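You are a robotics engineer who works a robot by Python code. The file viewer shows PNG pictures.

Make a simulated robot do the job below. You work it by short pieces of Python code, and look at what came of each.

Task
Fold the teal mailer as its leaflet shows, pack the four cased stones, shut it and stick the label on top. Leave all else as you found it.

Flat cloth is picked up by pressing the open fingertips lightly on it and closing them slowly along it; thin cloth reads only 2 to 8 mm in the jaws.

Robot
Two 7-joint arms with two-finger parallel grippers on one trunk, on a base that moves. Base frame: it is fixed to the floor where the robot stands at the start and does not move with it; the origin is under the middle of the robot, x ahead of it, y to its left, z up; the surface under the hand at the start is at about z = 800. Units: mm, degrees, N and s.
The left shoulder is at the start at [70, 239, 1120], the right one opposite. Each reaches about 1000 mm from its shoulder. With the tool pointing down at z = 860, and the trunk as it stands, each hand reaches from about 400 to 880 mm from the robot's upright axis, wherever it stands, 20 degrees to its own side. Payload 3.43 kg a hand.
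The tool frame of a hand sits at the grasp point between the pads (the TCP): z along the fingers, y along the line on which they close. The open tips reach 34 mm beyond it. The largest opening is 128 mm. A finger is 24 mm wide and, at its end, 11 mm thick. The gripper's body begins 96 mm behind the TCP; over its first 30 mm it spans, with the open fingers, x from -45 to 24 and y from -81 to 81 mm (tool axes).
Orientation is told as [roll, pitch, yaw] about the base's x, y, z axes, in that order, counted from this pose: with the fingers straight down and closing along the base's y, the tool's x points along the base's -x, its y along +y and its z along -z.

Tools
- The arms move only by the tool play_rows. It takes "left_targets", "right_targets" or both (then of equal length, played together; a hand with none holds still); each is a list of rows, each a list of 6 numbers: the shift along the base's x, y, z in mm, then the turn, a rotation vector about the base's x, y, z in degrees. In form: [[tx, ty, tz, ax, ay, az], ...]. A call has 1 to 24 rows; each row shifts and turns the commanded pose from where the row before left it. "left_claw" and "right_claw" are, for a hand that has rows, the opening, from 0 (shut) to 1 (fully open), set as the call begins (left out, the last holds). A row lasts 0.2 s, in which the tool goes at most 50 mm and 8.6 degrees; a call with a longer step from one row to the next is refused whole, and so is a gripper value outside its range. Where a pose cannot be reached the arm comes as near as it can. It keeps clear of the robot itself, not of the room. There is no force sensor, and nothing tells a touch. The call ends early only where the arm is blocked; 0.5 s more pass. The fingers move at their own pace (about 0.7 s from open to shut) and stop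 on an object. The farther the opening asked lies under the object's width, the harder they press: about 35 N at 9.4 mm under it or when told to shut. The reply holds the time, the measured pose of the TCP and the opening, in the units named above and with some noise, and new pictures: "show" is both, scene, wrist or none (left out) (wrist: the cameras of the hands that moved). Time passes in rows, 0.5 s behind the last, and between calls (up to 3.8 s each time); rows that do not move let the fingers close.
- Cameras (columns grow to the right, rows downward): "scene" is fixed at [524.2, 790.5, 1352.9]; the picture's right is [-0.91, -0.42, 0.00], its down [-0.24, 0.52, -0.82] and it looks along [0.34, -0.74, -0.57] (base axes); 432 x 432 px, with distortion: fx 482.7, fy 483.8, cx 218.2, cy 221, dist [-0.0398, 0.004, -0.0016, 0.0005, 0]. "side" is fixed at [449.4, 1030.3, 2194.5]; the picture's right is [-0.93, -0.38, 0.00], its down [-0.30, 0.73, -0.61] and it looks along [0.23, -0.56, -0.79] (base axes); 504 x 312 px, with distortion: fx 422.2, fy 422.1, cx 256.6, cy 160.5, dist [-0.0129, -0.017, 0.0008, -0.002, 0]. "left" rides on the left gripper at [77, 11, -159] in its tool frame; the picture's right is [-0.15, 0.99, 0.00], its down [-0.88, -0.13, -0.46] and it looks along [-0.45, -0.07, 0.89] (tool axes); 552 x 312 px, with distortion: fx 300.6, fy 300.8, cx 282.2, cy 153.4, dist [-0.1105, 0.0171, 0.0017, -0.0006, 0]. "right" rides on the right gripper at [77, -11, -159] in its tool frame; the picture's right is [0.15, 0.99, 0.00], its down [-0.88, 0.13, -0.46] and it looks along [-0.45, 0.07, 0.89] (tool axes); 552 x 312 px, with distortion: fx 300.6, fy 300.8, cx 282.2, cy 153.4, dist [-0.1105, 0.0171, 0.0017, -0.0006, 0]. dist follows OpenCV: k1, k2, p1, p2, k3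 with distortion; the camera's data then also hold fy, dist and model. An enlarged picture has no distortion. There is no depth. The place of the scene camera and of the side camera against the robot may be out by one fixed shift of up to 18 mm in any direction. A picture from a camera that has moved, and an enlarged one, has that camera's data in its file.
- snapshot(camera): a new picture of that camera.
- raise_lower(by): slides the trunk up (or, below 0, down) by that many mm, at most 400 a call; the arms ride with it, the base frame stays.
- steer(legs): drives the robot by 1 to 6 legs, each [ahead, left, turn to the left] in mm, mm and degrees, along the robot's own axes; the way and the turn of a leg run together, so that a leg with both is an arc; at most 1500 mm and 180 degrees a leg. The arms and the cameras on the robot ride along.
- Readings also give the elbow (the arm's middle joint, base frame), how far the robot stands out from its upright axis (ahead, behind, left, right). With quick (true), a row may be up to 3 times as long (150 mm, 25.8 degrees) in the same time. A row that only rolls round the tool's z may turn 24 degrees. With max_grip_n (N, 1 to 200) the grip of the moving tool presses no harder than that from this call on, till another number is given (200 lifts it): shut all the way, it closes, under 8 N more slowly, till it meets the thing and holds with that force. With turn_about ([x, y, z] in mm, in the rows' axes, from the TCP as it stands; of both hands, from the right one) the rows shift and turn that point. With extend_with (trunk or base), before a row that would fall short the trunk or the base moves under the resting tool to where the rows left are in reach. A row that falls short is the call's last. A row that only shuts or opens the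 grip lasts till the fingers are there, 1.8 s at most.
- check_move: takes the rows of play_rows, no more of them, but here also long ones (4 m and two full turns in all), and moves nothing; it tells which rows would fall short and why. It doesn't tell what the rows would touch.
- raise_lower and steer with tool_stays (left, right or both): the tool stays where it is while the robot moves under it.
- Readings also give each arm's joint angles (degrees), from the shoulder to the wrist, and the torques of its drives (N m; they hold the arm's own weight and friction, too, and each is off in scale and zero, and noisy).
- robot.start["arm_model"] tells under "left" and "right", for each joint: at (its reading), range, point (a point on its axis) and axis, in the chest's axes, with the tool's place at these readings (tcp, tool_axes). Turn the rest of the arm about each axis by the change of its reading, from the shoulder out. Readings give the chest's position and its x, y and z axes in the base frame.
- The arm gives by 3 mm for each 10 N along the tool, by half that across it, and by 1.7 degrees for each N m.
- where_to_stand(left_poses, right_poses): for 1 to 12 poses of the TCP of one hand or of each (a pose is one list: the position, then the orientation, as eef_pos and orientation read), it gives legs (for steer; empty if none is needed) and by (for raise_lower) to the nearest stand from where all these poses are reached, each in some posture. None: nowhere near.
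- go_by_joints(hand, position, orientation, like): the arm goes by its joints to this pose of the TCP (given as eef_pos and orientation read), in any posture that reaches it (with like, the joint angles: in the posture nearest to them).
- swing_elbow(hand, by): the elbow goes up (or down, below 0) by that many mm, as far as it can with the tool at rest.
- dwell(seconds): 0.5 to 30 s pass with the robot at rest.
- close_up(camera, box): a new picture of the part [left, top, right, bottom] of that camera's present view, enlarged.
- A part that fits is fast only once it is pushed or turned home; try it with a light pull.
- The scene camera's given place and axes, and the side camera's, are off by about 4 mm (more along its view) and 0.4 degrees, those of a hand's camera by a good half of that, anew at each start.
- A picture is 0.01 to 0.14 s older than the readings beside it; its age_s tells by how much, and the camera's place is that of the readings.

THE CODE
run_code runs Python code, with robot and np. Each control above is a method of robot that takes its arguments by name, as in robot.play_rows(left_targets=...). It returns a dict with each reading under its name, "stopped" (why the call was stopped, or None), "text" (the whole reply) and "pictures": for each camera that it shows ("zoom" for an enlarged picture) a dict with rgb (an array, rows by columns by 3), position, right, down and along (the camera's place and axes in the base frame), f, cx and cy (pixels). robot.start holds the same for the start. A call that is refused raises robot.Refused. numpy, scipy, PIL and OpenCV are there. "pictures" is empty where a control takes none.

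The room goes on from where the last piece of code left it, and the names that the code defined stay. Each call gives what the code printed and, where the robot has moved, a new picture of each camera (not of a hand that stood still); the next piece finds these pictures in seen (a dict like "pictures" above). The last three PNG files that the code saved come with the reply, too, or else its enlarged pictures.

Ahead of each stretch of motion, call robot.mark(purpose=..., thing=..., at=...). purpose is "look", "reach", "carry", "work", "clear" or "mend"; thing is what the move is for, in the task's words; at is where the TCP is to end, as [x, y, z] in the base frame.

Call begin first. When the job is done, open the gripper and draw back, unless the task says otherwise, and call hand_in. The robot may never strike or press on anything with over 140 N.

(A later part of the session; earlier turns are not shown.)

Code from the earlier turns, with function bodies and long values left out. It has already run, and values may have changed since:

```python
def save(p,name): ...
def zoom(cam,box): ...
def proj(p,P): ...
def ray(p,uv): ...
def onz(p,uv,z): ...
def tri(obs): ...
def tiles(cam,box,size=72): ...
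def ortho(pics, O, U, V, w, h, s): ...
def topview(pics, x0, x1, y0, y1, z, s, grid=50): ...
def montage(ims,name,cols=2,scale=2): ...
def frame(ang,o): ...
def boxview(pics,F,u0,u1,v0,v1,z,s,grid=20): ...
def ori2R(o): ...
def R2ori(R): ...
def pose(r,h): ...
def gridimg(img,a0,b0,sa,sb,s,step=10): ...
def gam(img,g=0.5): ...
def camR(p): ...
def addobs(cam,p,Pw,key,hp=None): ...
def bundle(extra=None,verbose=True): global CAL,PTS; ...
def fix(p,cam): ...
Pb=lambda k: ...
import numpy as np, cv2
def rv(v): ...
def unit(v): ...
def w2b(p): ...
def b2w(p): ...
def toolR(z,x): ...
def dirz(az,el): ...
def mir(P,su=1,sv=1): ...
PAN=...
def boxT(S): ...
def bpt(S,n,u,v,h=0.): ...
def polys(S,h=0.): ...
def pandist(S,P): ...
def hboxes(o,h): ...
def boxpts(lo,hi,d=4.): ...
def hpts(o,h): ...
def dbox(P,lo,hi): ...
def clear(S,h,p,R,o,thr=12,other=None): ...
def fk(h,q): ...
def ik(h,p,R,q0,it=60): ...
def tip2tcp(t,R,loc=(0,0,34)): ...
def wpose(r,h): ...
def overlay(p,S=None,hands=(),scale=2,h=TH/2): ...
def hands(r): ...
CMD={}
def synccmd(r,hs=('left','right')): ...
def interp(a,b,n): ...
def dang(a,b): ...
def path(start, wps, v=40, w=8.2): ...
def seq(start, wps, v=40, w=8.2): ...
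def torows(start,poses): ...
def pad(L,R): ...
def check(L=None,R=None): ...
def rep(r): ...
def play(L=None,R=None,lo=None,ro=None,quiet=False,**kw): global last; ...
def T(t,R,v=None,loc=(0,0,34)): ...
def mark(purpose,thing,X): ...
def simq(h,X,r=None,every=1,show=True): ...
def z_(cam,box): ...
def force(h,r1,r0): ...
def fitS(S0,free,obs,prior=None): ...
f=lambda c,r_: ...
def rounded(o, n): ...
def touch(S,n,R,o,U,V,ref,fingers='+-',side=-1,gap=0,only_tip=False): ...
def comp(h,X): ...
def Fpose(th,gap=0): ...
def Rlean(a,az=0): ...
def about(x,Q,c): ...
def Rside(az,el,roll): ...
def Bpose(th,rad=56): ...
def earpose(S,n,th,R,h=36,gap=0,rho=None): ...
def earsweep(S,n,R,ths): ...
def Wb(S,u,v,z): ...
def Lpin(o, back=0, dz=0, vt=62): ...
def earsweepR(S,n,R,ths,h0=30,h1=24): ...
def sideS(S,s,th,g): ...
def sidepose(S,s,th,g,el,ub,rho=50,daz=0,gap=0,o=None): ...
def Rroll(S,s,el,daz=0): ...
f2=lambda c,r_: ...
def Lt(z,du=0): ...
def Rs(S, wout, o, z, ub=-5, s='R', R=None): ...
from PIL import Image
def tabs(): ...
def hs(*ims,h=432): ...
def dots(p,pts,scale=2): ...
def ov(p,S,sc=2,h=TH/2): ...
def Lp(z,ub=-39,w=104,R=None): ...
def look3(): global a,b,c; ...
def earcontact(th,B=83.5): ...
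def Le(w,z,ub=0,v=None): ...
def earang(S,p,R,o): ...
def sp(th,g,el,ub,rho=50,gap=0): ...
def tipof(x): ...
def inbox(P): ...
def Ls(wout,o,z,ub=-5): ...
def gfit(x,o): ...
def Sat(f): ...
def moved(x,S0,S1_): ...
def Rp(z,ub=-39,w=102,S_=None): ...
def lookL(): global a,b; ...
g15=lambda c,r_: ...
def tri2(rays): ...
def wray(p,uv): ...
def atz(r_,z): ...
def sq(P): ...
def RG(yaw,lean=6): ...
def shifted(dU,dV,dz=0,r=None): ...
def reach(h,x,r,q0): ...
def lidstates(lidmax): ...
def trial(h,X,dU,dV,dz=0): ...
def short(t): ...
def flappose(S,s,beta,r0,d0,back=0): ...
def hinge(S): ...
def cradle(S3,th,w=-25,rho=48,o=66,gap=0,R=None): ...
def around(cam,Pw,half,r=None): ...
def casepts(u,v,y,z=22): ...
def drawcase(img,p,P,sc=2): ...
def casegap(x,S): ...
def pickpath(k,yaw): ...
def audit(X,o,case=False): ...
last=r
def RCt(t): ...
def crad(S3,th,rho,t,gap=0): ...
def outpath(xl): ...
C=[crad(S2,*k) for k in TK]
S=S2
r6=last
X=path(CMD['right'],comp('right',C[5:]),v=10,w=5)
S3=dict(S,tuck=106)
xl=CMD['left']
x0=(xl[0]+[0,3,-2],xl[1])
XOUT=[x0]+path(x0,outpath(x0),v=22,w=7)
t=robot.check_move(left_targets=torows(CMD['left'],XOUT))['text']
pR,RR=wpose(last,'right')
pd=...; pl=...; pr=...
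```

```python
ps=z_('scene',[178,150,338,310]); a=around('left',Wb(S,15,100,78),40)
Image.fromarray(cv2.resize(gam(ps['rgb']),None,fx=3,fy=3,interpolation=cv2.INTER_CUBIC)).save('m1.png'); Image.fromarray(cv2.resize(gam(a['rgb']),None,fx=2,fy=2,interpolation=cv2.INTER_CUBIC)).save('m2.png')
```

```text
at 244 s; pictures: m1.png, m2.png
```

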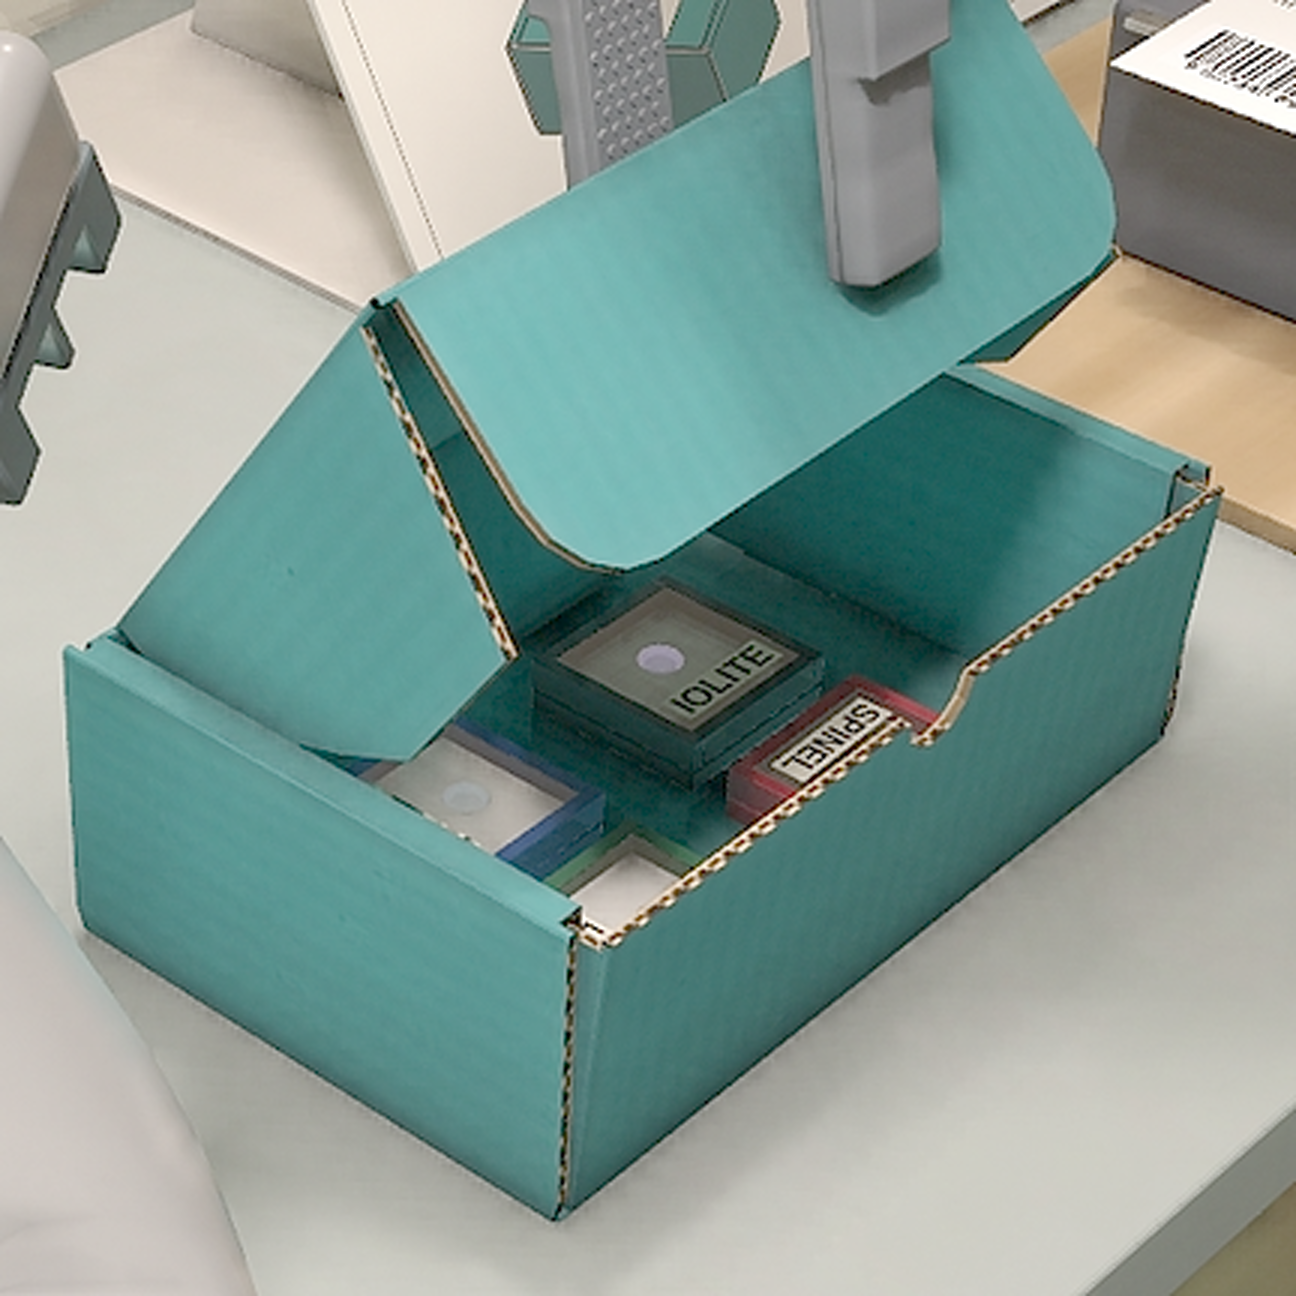

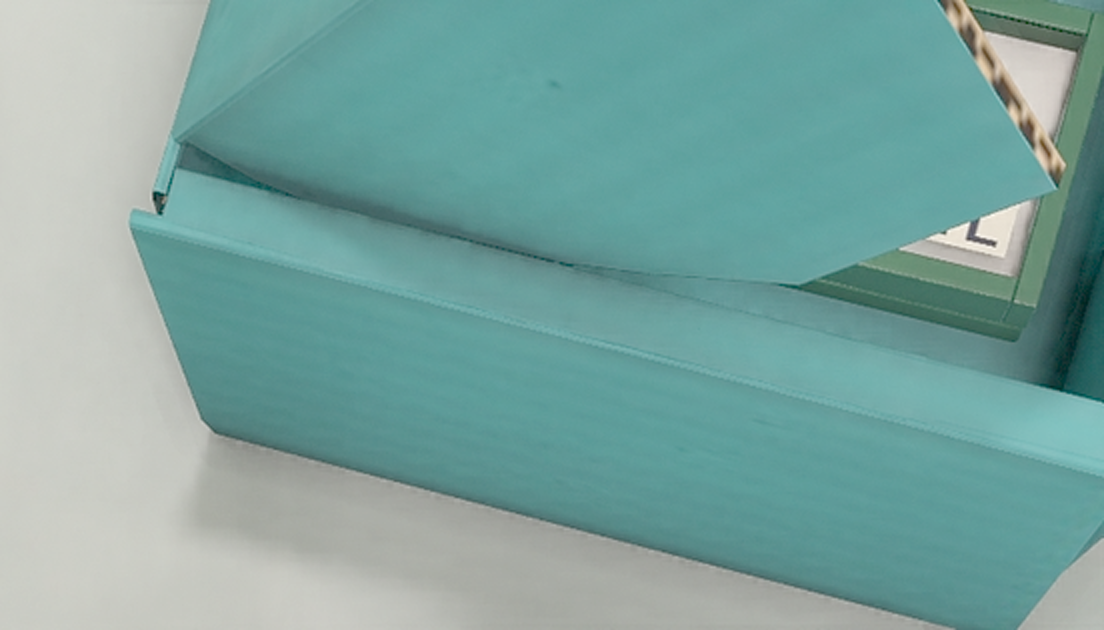

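```python
obs=[(ps,f(66,650),'oL',68.5,182.7,-1.4),(ps,f(572,928),'oL',-68.5,182.7,0),(ps,f(556,1218),'base',-68.5,109,-1.4),(ps,f(1218,488),'F',-140,-106,0),(ps,f(598,945),'F',-140,106,0),
(ps,f(376,303),'lid',270.5,98,0),(ps,f(512,656),'dL',241,161.5,0),(ps,f(410,760),'dL',198,161.5,-1.4),(ps,f(1118,252),'dR',241,-161.5,0),(ps,f(625,568),'tuck',337.5,78,-1.4),(ps,f(1208,468),'oR',-68.5,-182.7,0),
(a,f2(1057,187),'dL',241,161.5,-1.4),(a,f2(803,285),'dL',198,161.5,-1.4),(a,f2(132,212),'oL',68.5,182.7,-1.4)]
S=fitS(dict(S,tuck=105),['u','v','yaw','F','lid','dL','dR','tuck'],obs)
Image.fromarray(ov(ps,S,3)).save('m1.png')
pR,RR=wpose(last,'right'); xm=(pR,RR); H=hinge(S); print(clear(S,'right',pR,RR,56.5,4))
for a_ in(10,20,25,28,31,33,35):
    S3=dict(S,lid=S['lid']+a_); x_=about(xm,rv([0,-a_,0]),H); tp=bpt(S3,'tuck',339,0,-1.4); ft=bpt(S3,'F',-140,0,1.4)
    print(a_,round(S3['lid'],1),'tuck tip rel front top',(tp-ft)[[0,2]].round(1),[c for c in clear(S3,'right',*x_,56.5,10,other=('left',*CMD['left'],10)) if c[1] not in('lid','tuck')])
```

```text
{'u': 18.8, 'v': -71.4, 'yaw': 1.2, 'F': 86.1, 'lid': 33.8, 'dL': 88.3, 'dR': 85.6, 'tuck': 103.3} res [0.5 2.  2.8 0.5 0.8 0.8 0.6 0.9 0.2 1.6 0.8 2.4 2.7 0.9]
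[('tip+', 'lid', -0.8), ('tip-', 'tuck', 0.9)]
10 43.8 tuck tip rel front top [ 8.9 37.5] []
20 53.8 tuck tip rel front top [ 4.3 14.6] []
25 58.8 tuck tip rel front top [3.6 2.9] []
28 61.8 tuck tip rel front top [ 3.6 -4.1] []
31 64.8 tuck tip rel front top [  4.  -11.1] []
33 66.8 tuck tip rel front top [  4.5 -15.8] [('tip-', 'F', 6.1)]
35 68.8 tuck tip rel front top [  5.1 -20.4] [('tip-', 'F', 1.3)]
at 244 s; pictures: m1.png
```

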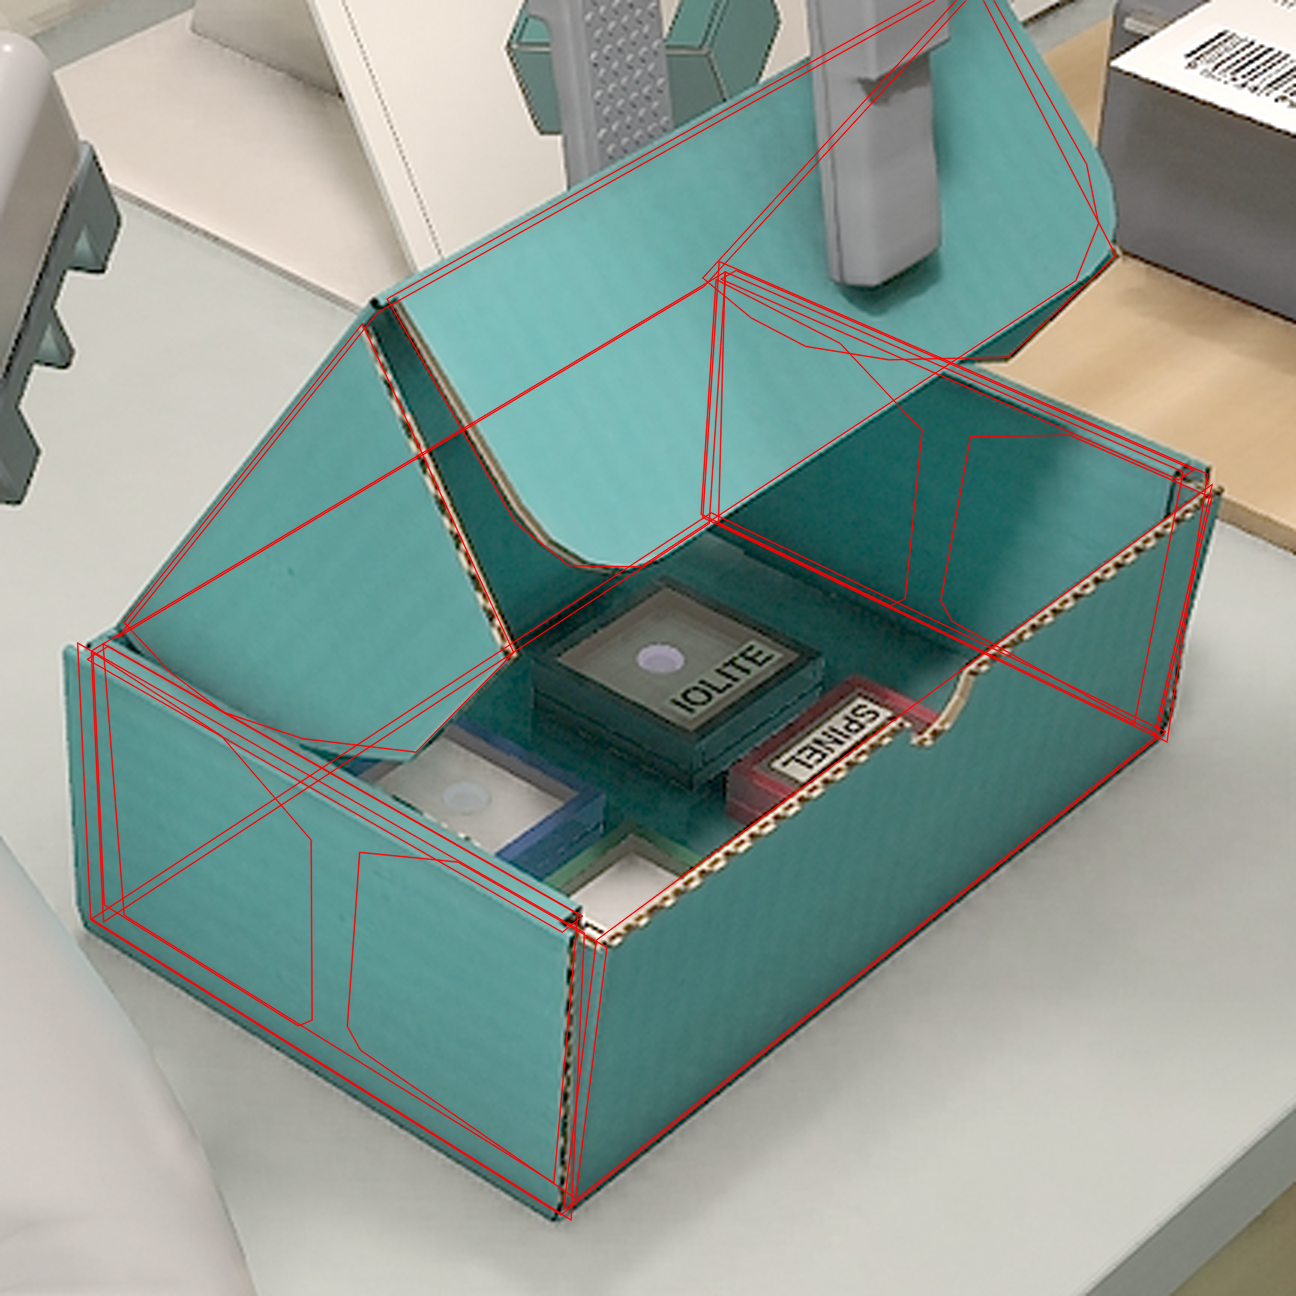

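```python
ax=dirz(90+S['yaw'],0); xc=CMD['right']
def swing(a_): return about(xc,rv(-a_*ax),H)
X=[swing(a_) for a_ in(0,3,8,13,18,21,21)]
print(robot.check_move(right_targets=torows(CMD['right'],X+[swing(33)]))['text'])
mark('work','lid of the mailer',[swing(33)])
play(R=X,ro=52.5)
print(force('right',last,r6))
S3=dict(S,lid=S['lid']+21,tuck=108)
ps=z_('scene',[178,150,338,310]); pr=z_('right',[0,0,552,312])
Image.fromarray(ov(ps,S3,3)).save('m1.png'); Image.fromarray(ov(pr,S3)).save('m2.png')
```

```text
every row is in reach
left tip [ 17.  137.6 155.1] err [ 0.8 -0.3  0.7] rot [-0.1 -0.2  0.4] open 10.1 q [119, 52, -112, 88, -56, 67, -36] elb [-348.  414.  372.]
right tip [-10.1 -86.8 114.7] err [ 0.5  1.4 -0.5] rot [-0.2 -0.3  0. ] open 53.9 q [121, 3, -116, 79, -64, 71, -22] elb [-229. -380.  450.]
t 246.1 stopped None chest [-669. -146.  244.]
[-1.7 -0.6 -2.3]
at 246 s; pictures: scene, right, side, m1.png, m2.png
```

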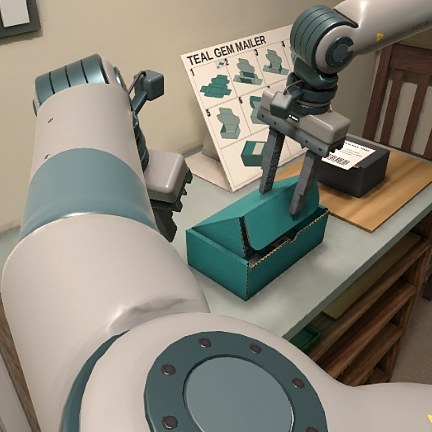

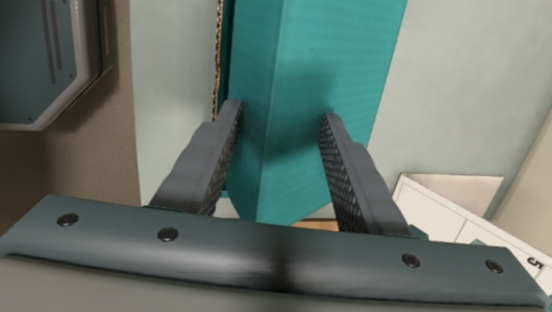

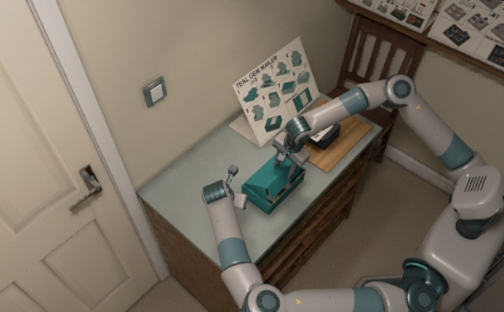

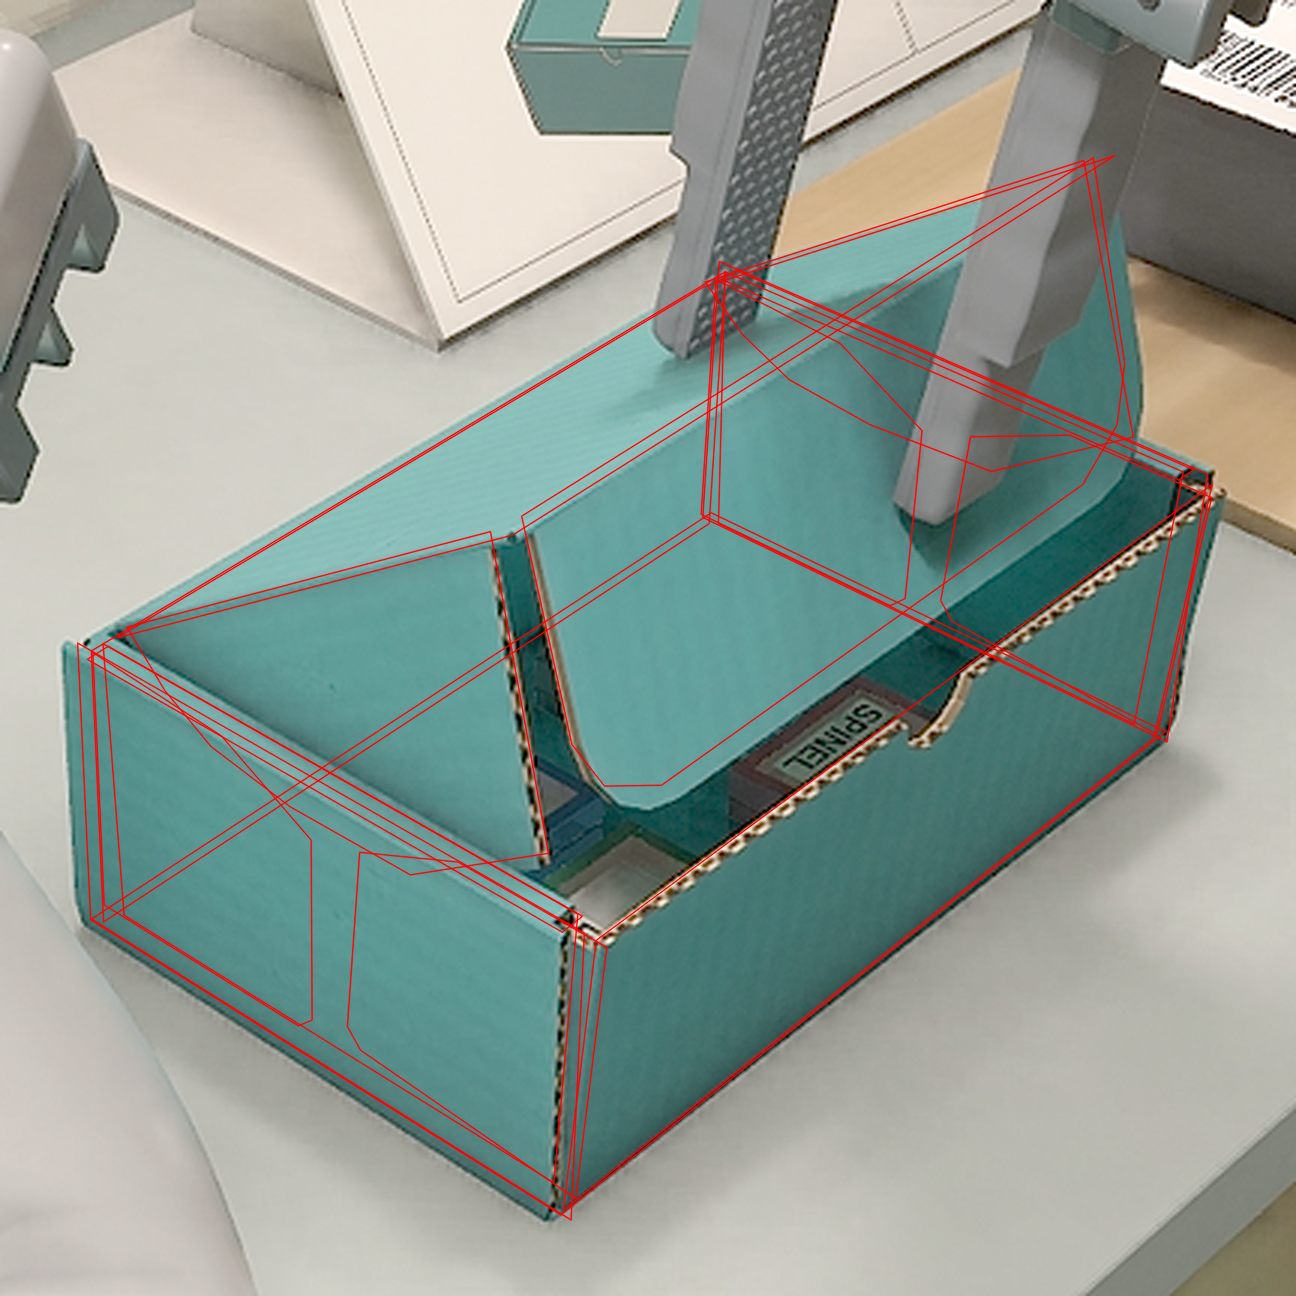

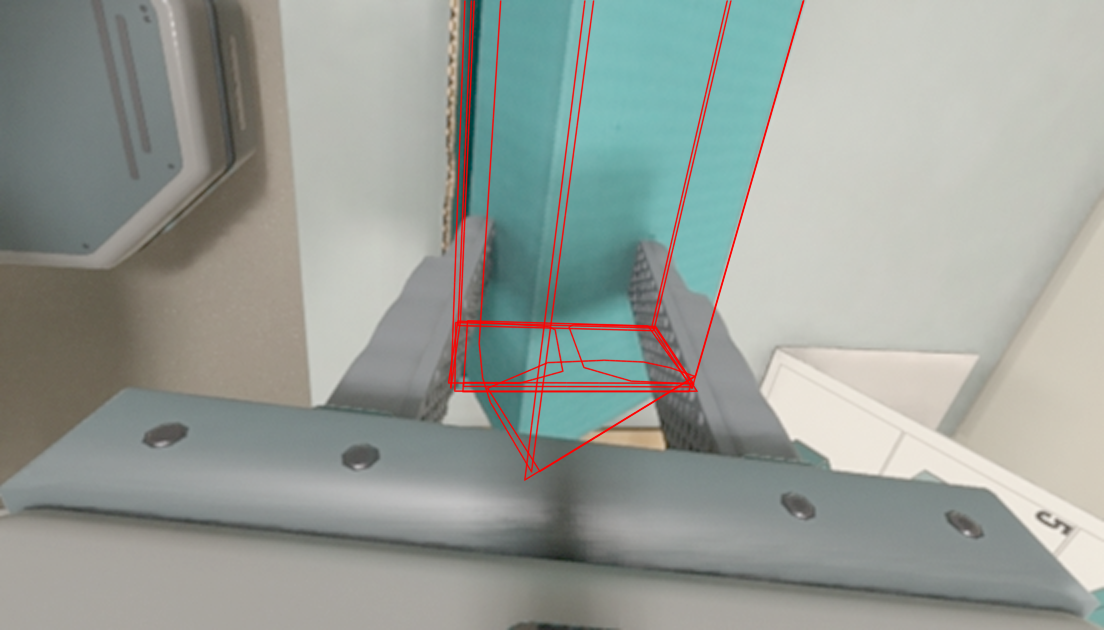

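```python
obs=[(ps,f(62,645),'oL',68.5,182.7,-1.4),(ps,f(567,926),'oL',-68.5,182.7,0),(ps,f(1222,492),'F',-140,-106,0),(ps,f(595,943),'F',-140,106,0),(ps,f(515,538),'lid',270.5,98,0),(ps,f(548,866),'dL',241,161.5,0),(ps,f(1212,470),'oR',-68.5,-182.7,0),(ps,f(549,1216),'base',-68.5,109,-1.4)]
S=fitS(dict(S3),['u','v','yaw','F','lid','dL'],obs)
r1_=wray(pr,f2(477,100)); r2_=wray(pr,f2(461,100))
# tuck tip line seen from the scene camera: plane through the camera and two points on the edge
c_,d1=wray(ps,f(700,777)); _,d2=wray(ps,f(1050,535)); n_=np.cross(d1,d2); P=r1_[0]+r1_[1]*((c_-r1_[0])@n_)/(r1_[1]@n_)
print('tuck tip',inbox(P).round(1),'front wall inner top',inbox(atz(r2_,74.4)).round(1))
for th in(102,104,106): print(th,inbox(bpt(dict(S,tuck=th),'tuck',339,30,-1.4)).round(1))
pR,RR=wpose(last,'right'); print(clear(dict(S,tuck=104),'right',pR,RR,53.9,5))
```

```text
{'u': 20.3, 'v': -72.3, 'yaw': 0.5, 'F': 84.8, 'lid': 56.9, 'dL': 91.0} res [1.3 0.6 0.6 0.5 1.5 1.4 0.4 1.5]
tuck tip [-66.6  37.2  87.8] front wall inner top [-72.4  35.   74.4]
102 [-68.3  30.   82.3]
104 [-66.1  30.   81.4]
106 [-63.8  30.   80.6]
[('tip+', 'lid', -0.5), ('tip-', 'tuck', 0.7)]
at 246 s; pictures: none, as the robot has not moved
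```

```python
import inspect
from PIL import Image
print(PAN.keys())
for k,v in PAN.items(): print(k,v)
print(H,ax,xc)
ps=robot.snapshot(camera='scene')['pictures']['scene']
a=around('scene',Wb(S,0,0,50),70)
b=around('left',Wb(S,-50,0,70),110)
c=fix(robot.snapshot(camera='right')['pictures']['right'],'right')
Image.fromarray(gam(a['rgb'])).save('m1.png'); Image.fromarray(gam(b['rgb'])).save('m2.png'); Image.fromarray(gam(c['rgb'])).resize((1104,624)).save('m3.png')
```

```text
dict_keys(['base', 'F', 'B', 'lid', 'tuck', 'eFL', 'eBL', 'dL', 'oL', 'sL', 'iL', 'eFR', 'eBR', 'dR', 'oR', 'sR', 'iR'])
base (None, None, None, [(-67, -108.5), (-67, 108.5), (67, 108.5), (67, -108.5)])
F ('base', (-67, 0), (0, 1, 0), [(-67, -106), (-67, 106), (-140, 106), (-140, -106)])
B ('base', (67, 0), (0, -1, 0), [(67, -106), (67, 106), (140, 106), (140, -106)])
lid ('B', (140, 0), (0, -1, 0), [(140, -98), (140, 98), (270.5, 98), (270.5, -98)])
tuck ('lid', (270.5, 0), (0, -1, 0), [(270.5, -93), (270.5, 93), (318, 93), (330, 87), (337.5, 72), (337.5, -72), (330, -87), (318, -93)])
eFL ('F', (0, 105.7), (1, 0, 0), [(-70, 105.7), (-70, 164), (-74, 168), (-122, 168), (-135.5, 143), (-138, 105.7)])
eBL ('B', (0, 105.7), (1, 0, 0), [(70, 105.7), (70, 164), (74, 168), (122, 168), (135.5, 143), (138, 105.7)])
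dL ('lid', (0, 98), (1, 0, 0), [(143, 98), (146, 113), (153, 127), (170, 143), (198, 161.5), (241, 161.5), (263.5, 98)])
oL ('base', (0, 108.5), (1, 0, 0), [(-68.5, 108.5), (68.5, 108.5), (68.5, 182.7), (-68.5, 182.7)])
sL ('oL', (0, 182.7), (1, 0, 0), [(-64.3, 182.7), (64.3, 182.7), (64.2, 188.7), (-64.2, 188.7)])
iL ('sL', (0, 188.7), (1, 0, 0), [(-64.2, 188.7), (64.2, 188.7), (61.2, 260), (-61.2, 260)])
eFR ('F', (0, -105.7), (-1, 0, 0), [(-70, -105.7), (-70, -164), (-74, -168), (-122, -168), (-135.5, -143), (-138, -105.7)])
eBR ('B', (0, -105.7), (-1, 0, 0), [(70, -105.7), (70, -164), (74, -168), (122, -168), (135.5, -143), (138, -105.7)])
dR ('lid', (0, -98), (-1, 0, 0), [(143, -98), (146, -113), (153, -127), (170, -143), (198, -161.5), (241, -161.5), (263.5, -98)])
oR ('base', (0, -108.5), (-1, 0, 0), [(-68.5, -108.5), (68.5, -108.5), (68.5, -182.7), (-68.5, -182.7)])
sR ('oR', (0, -182.7), (-1, 0, 0), [(-64.3, -182.7), (64.3, -182.7), (64.2, -188.7), (-64.2, -188.7)])
iR ('sR', (0, -188.7), (-1, 0, 0), [(-64.2, -188.7), (64.2, -188.7), (61.2, -260), (-61.2, -260)])
[ 85.79 -70.    74.4 ] [-0.02  1.   -0.  ] (array([ 16.74, -87.7 , 180.65]), array([[ 0.  ,  0.98, -0.19],
       [ 1.  ,  0.  ,  0.  ],
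       [ 0.  , -0.19, -0.98]]))
at 246 s; pictures: m1.png, m2.png, m3.png
```

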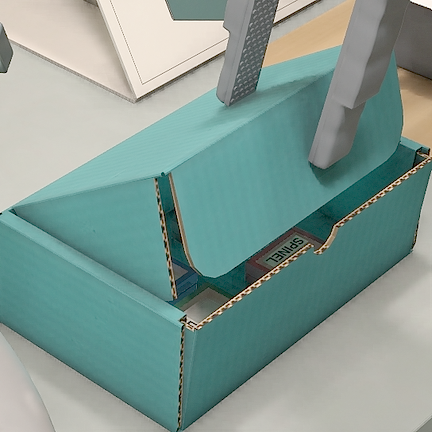

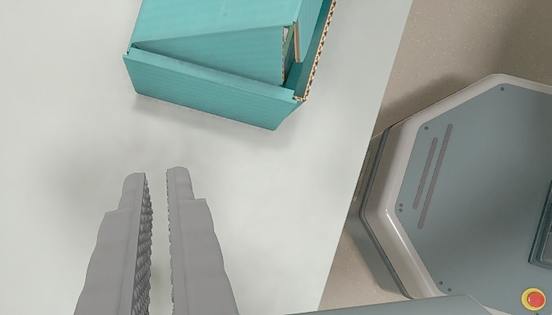

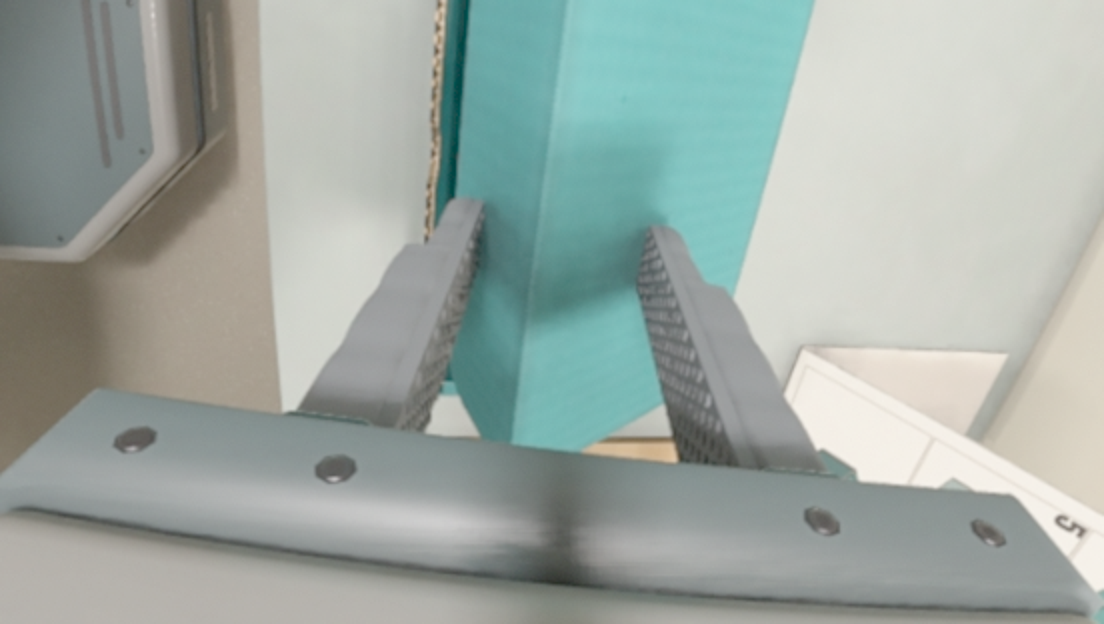

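```python
X=[swing(a) for a in (24.5,28,31,31)]
mark('work','mailer lid: tuck into the box',X[-1])
r=play(R=comp('right',X))
a=around('scene',Wb(S,0,0,50),70)
b=around('left',Wb(S,-50,60,70),70)
c=fix(robot.snapshot(camera='right')['pictures']['right'],'right')
Image.fromarray(gam(a['rgb'])).resize((864,864),Image.LANCZOS).save('m1.png'); Image.fromarray(gam(b['rgb'])).resize((1104,624),Image.LANCZOS).save('m2.png'); Image.fromarray(gam(c['rgb'])).resize((1104,624)).save('m3.png')
```

```text
left tip [ 16.7 137.7 155.2] err [ 0.5 -0.1  0.8] rot [-0.1 -0.2  0.4] open 10.1 q [119, 52, -112, 88, -56, 67, -36] elb [-348.  414.  372.]
right tip [-16.7 -89.1  97.6] err [-0.7  0.6  0.1] rot [-0.1 -0.3  0. ] open 54.0 q [124, 3, -120, 92, -76, 61, -9] elb [-238. -384.  470.]
t 247.1 stopped None chest [-669. -146.  244.]
at 247 s; pictures: scene, right, side, m1.png, m2.png, m3.png
```

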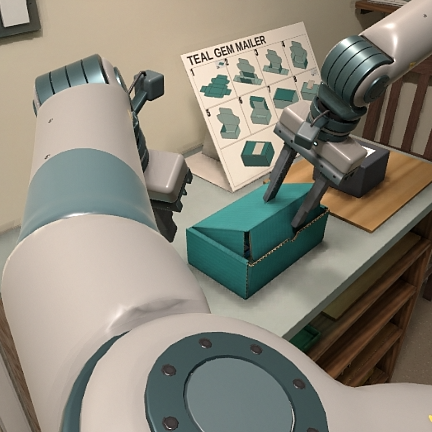

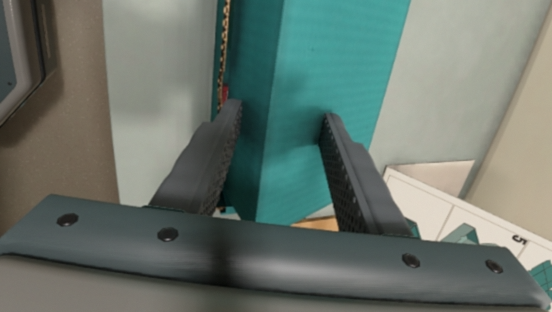

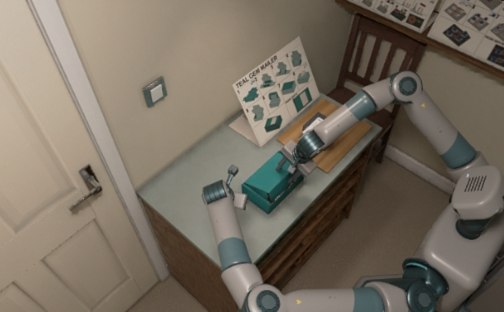

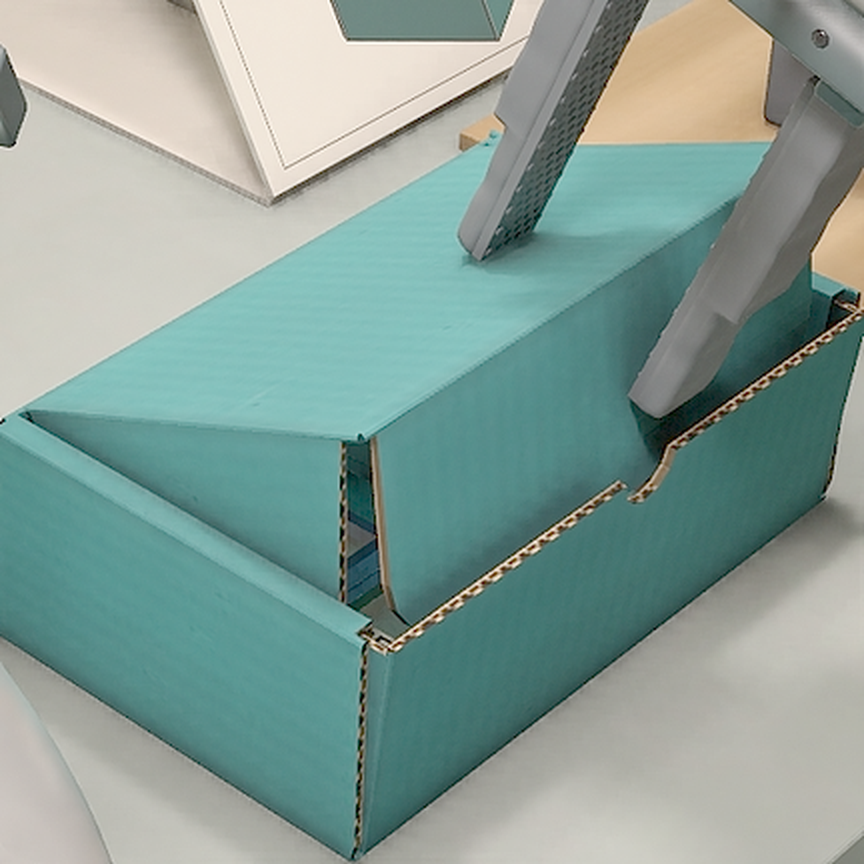

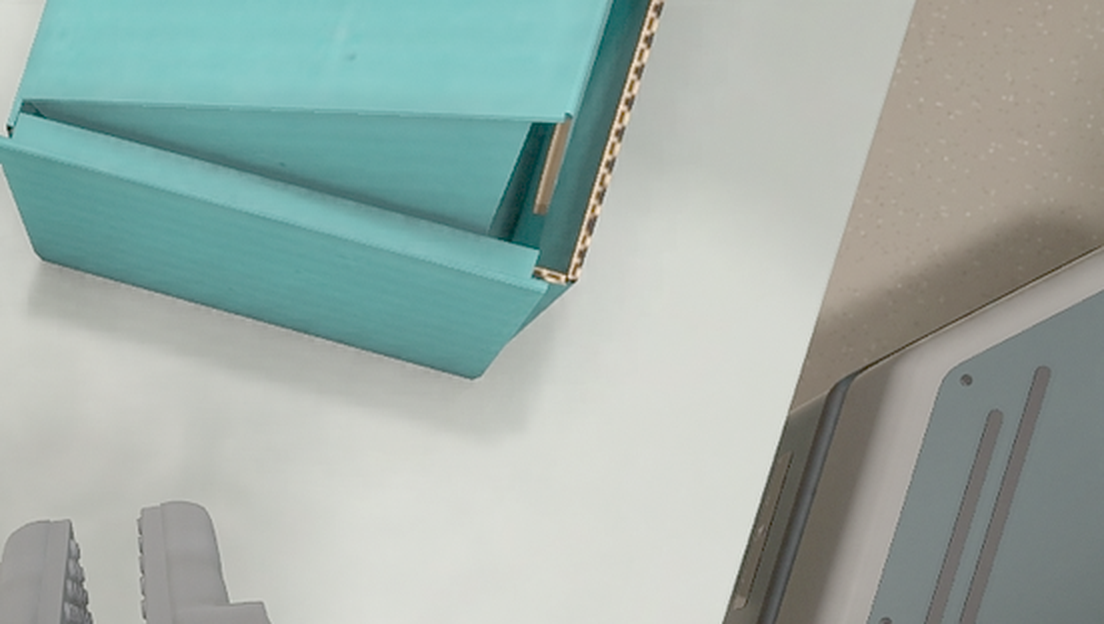

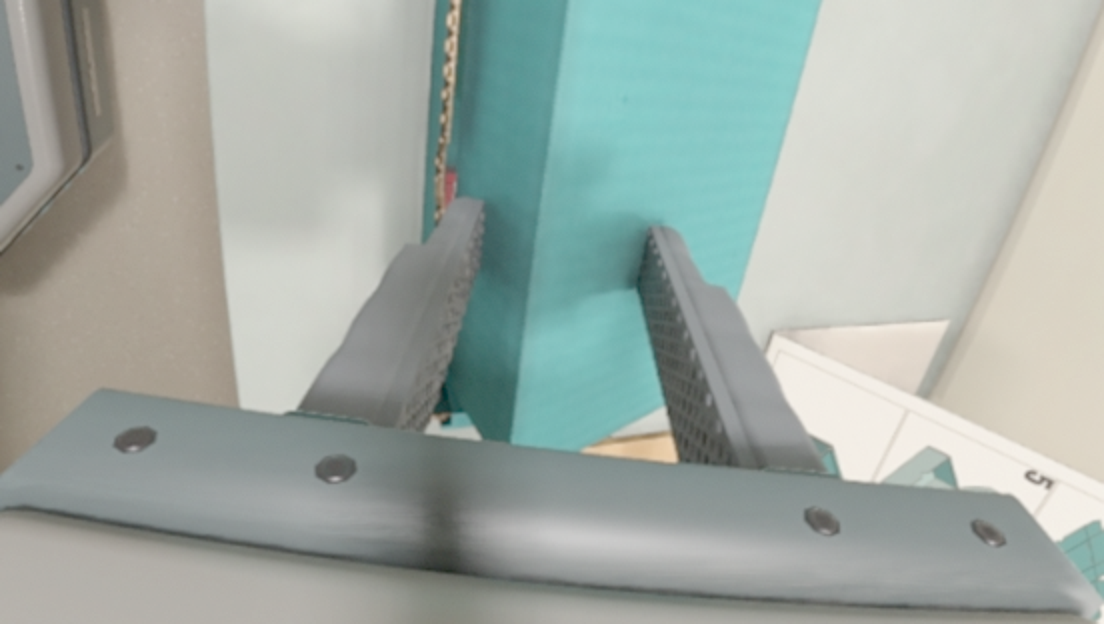

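```python
cur=wpose('right',last) if False else None
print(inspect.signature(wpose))
x0=swing(31)
print(x0, tipof(x0))
o=54
ref=(0,o/2+1,34)
for lid in (65,66,67,68):
    S1=dict(S,lid=lid); Rn,t=boxT(S1)['lid']
    P=rounded(o,'+')@x0[1].T+x0[0]; q=(P-t)@Rn
    print(lid,'min h',(-q[:,2]).min().round(1), 'ref',((x0[0]+x0[1]@np.array(ref)-t)@Rn).round(1))
```

```text
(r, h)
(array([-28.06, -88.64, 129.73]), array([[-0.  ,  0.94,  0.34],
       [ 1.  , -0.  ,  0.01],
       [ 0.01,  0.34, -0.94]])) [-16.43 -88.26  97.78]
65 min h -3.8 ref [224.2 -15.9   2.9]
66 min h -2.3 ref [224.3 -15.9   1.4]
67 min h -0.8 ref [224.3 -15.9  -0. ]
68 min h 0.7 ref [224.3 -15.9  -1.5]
at 247 s; pictures: none, as the robot has not moved
```

```python
Rz0=rv([0,0,1.0])
X=[]
for lid,t in [(70.5,15.5),(74.5,10.5),(79,5),(83.5,-0.5),(87.5,-4.5),(90.3,-6),(90.3,-6)]:
    S1=dict(S,lid=lid)
    x=touch(S1,'lid',rv([0,0,S['yaw']])@RCt(t),o,224.3,-15.9,ref,fingers='+',side=-1)
    X.append(x)
    Pf=rounded(o,'-')@x[1].T+x[0]; Pb=rounded(o,'+')@x[1].T+x[0]
    print(lid,t,tipof(x).round(1),'front min z',Pf[:,2].min().round(1),'back',Pb[:,2].min().round(1))
print(short(check(R=X)) if False else check(R=X))
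```

```text
70.5 15.5 [-18.3 -88.5  96.9] front min z 87.7 back 104.1
74.5 10.5 [-20.8 -88.6  93.6] front min z 87.4 back 98.5
79 5 [-22.9 -88.6  89.7] front min z 86.8 back 92.0
83.5 -0.5 [-24.1 -88.6  85.7] front min z 85.9 back 85.4
87.5 -4.5 [-24.6 -88.6  81.8] front min z 83.9 back 79.2
90.3 -6 [-24.7 -88.6  78.9] front min z 81.7 back 75.4
90.3 -6 [-24.7 -88.6  78.9] front min z 81.7 back 75.4
right 7 every row is in reach
None
at 247 s; pictures: scene, side
```

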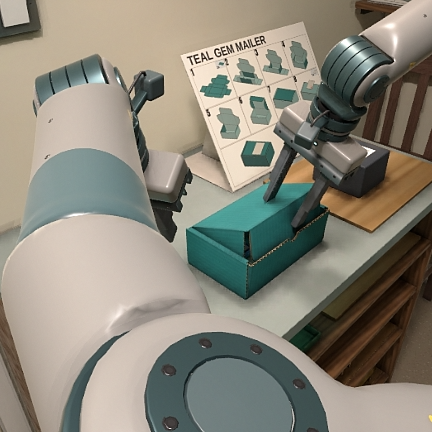

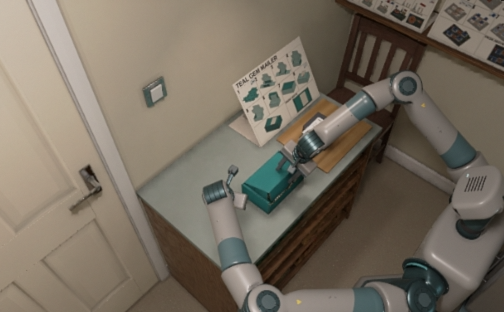

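```python
r_before=last
mark('work','mailer lid: press shut',X[-1])
r=play(R=comp('right',X))
print(force('right',last,r_before))
def look3():
    a=around('scene',Wb(S,0,0,50),70)
    b=around('left',Wb(S,-10,70,70),70)
    c=fix(robot.snapshot(camera='right')['pictures']['right'],'right')
    Image.fromarray(gam(a['rgb'])).resize((864,864),Image.LANCZOS).save('m1.png'); Image.fromarray(gam(b['rgb'])).resize((1104,624),Image.LANCZOS).save('m2.png'); Image.fromarray(gam(c['rgb'])).resize((1104,624)).save('m3.png')
    return a,b,c
a,b,c=look3()
```

```text
left tip [ 16.9 137.7 155.1] err [ 0.8 -0.2  0.7] rot [-0.1 -0.2  0.4] open 10.1 q [119, 52, -112, 88, -56, 67, -36] elb [-348.  414.  372.]
right tip [-23.9 -88.2  79.2] err [0.4 1.7 0.6] rot [-0.1 -0.2 -0.3] open 52.7 q [112, 0, -113, 66, -55, 83, -33] elb [-202. -358.  396.]
t 248.7 stopped None chest [-669. -146.  244.]
[-1.7  1.   2.2]
at 249 s; pictures: scene, right, side, m1.png, m2.png, m3.png
```

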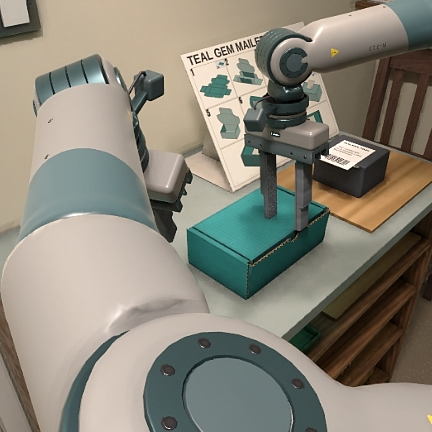

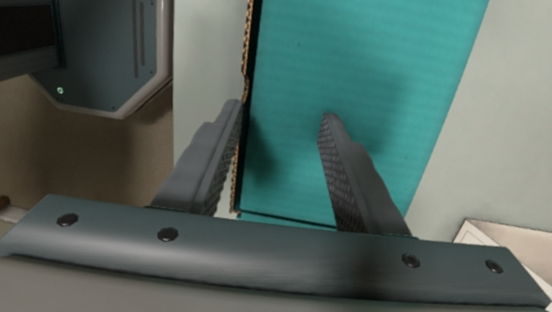

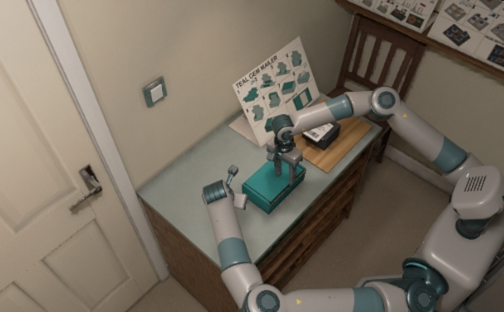

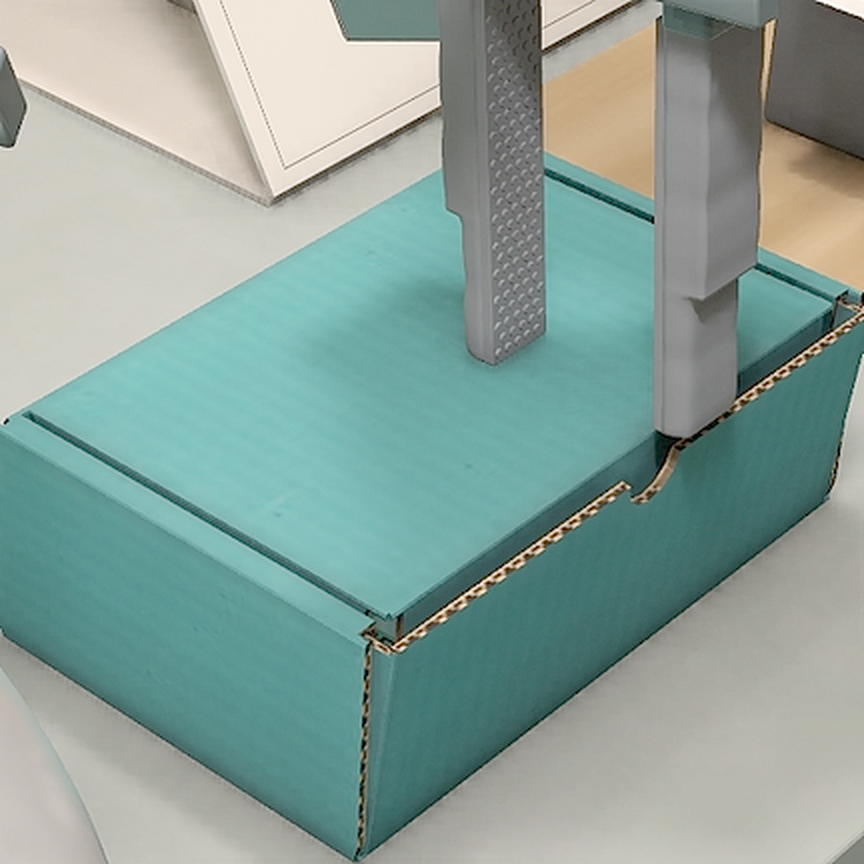

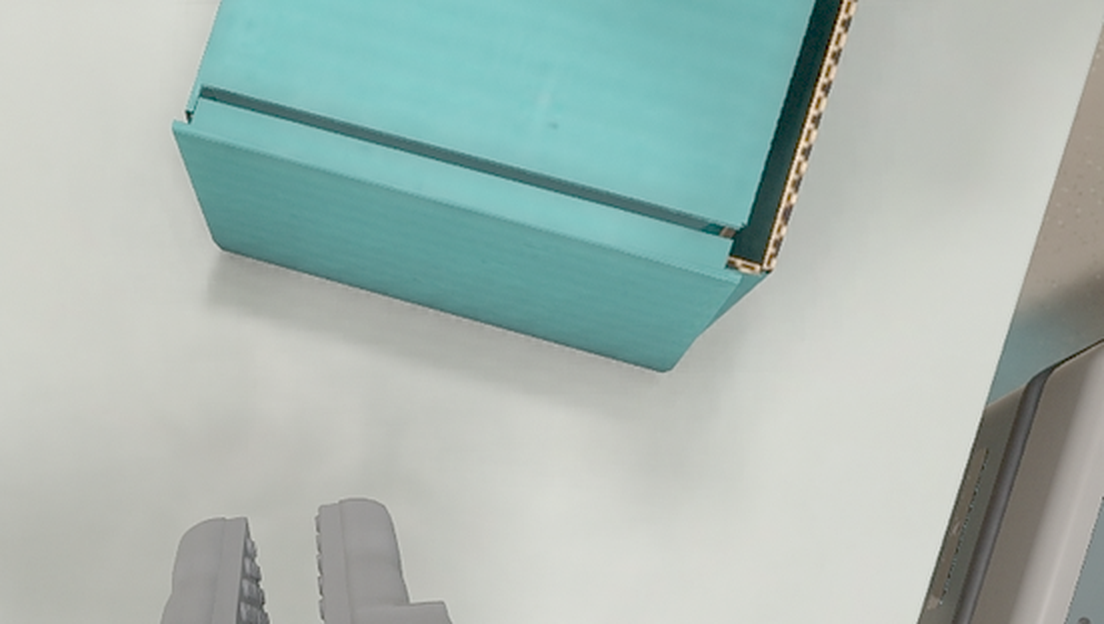

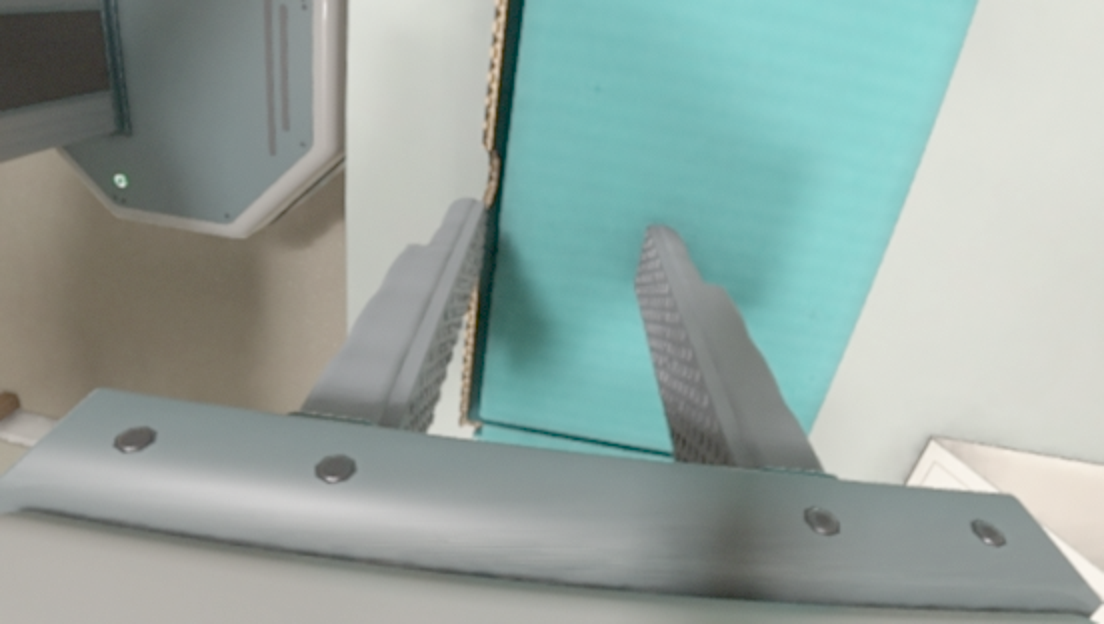

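```python
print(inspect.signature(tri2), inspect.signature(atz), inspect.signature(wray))
a1=around('scene',Wb(S,-60,100,70),22)
b1=around('left',Wb(S,-60,100,70),22)
Image.fromarray(gam(a1['rgb'])).resize((864,864),Image.LANCZOS).save('m1.png'); Image.fromarray(gam(b1['rgb'])).resize((1104,624),Image.LANCZOS).save('m2.png')
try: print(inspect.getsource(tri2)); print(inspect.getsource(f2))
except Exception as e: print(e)
```

```text
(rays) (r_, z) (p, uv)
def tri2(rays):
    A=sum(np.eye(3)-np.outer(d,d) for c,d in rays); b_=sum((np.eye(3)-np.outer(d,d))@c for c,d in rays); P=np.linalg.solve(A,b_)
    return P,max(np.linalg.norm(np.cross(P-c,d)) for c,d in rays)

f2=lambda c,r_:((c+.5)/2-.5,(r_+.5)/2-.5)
at 249 s; pictures: m1.png, m2.png
```

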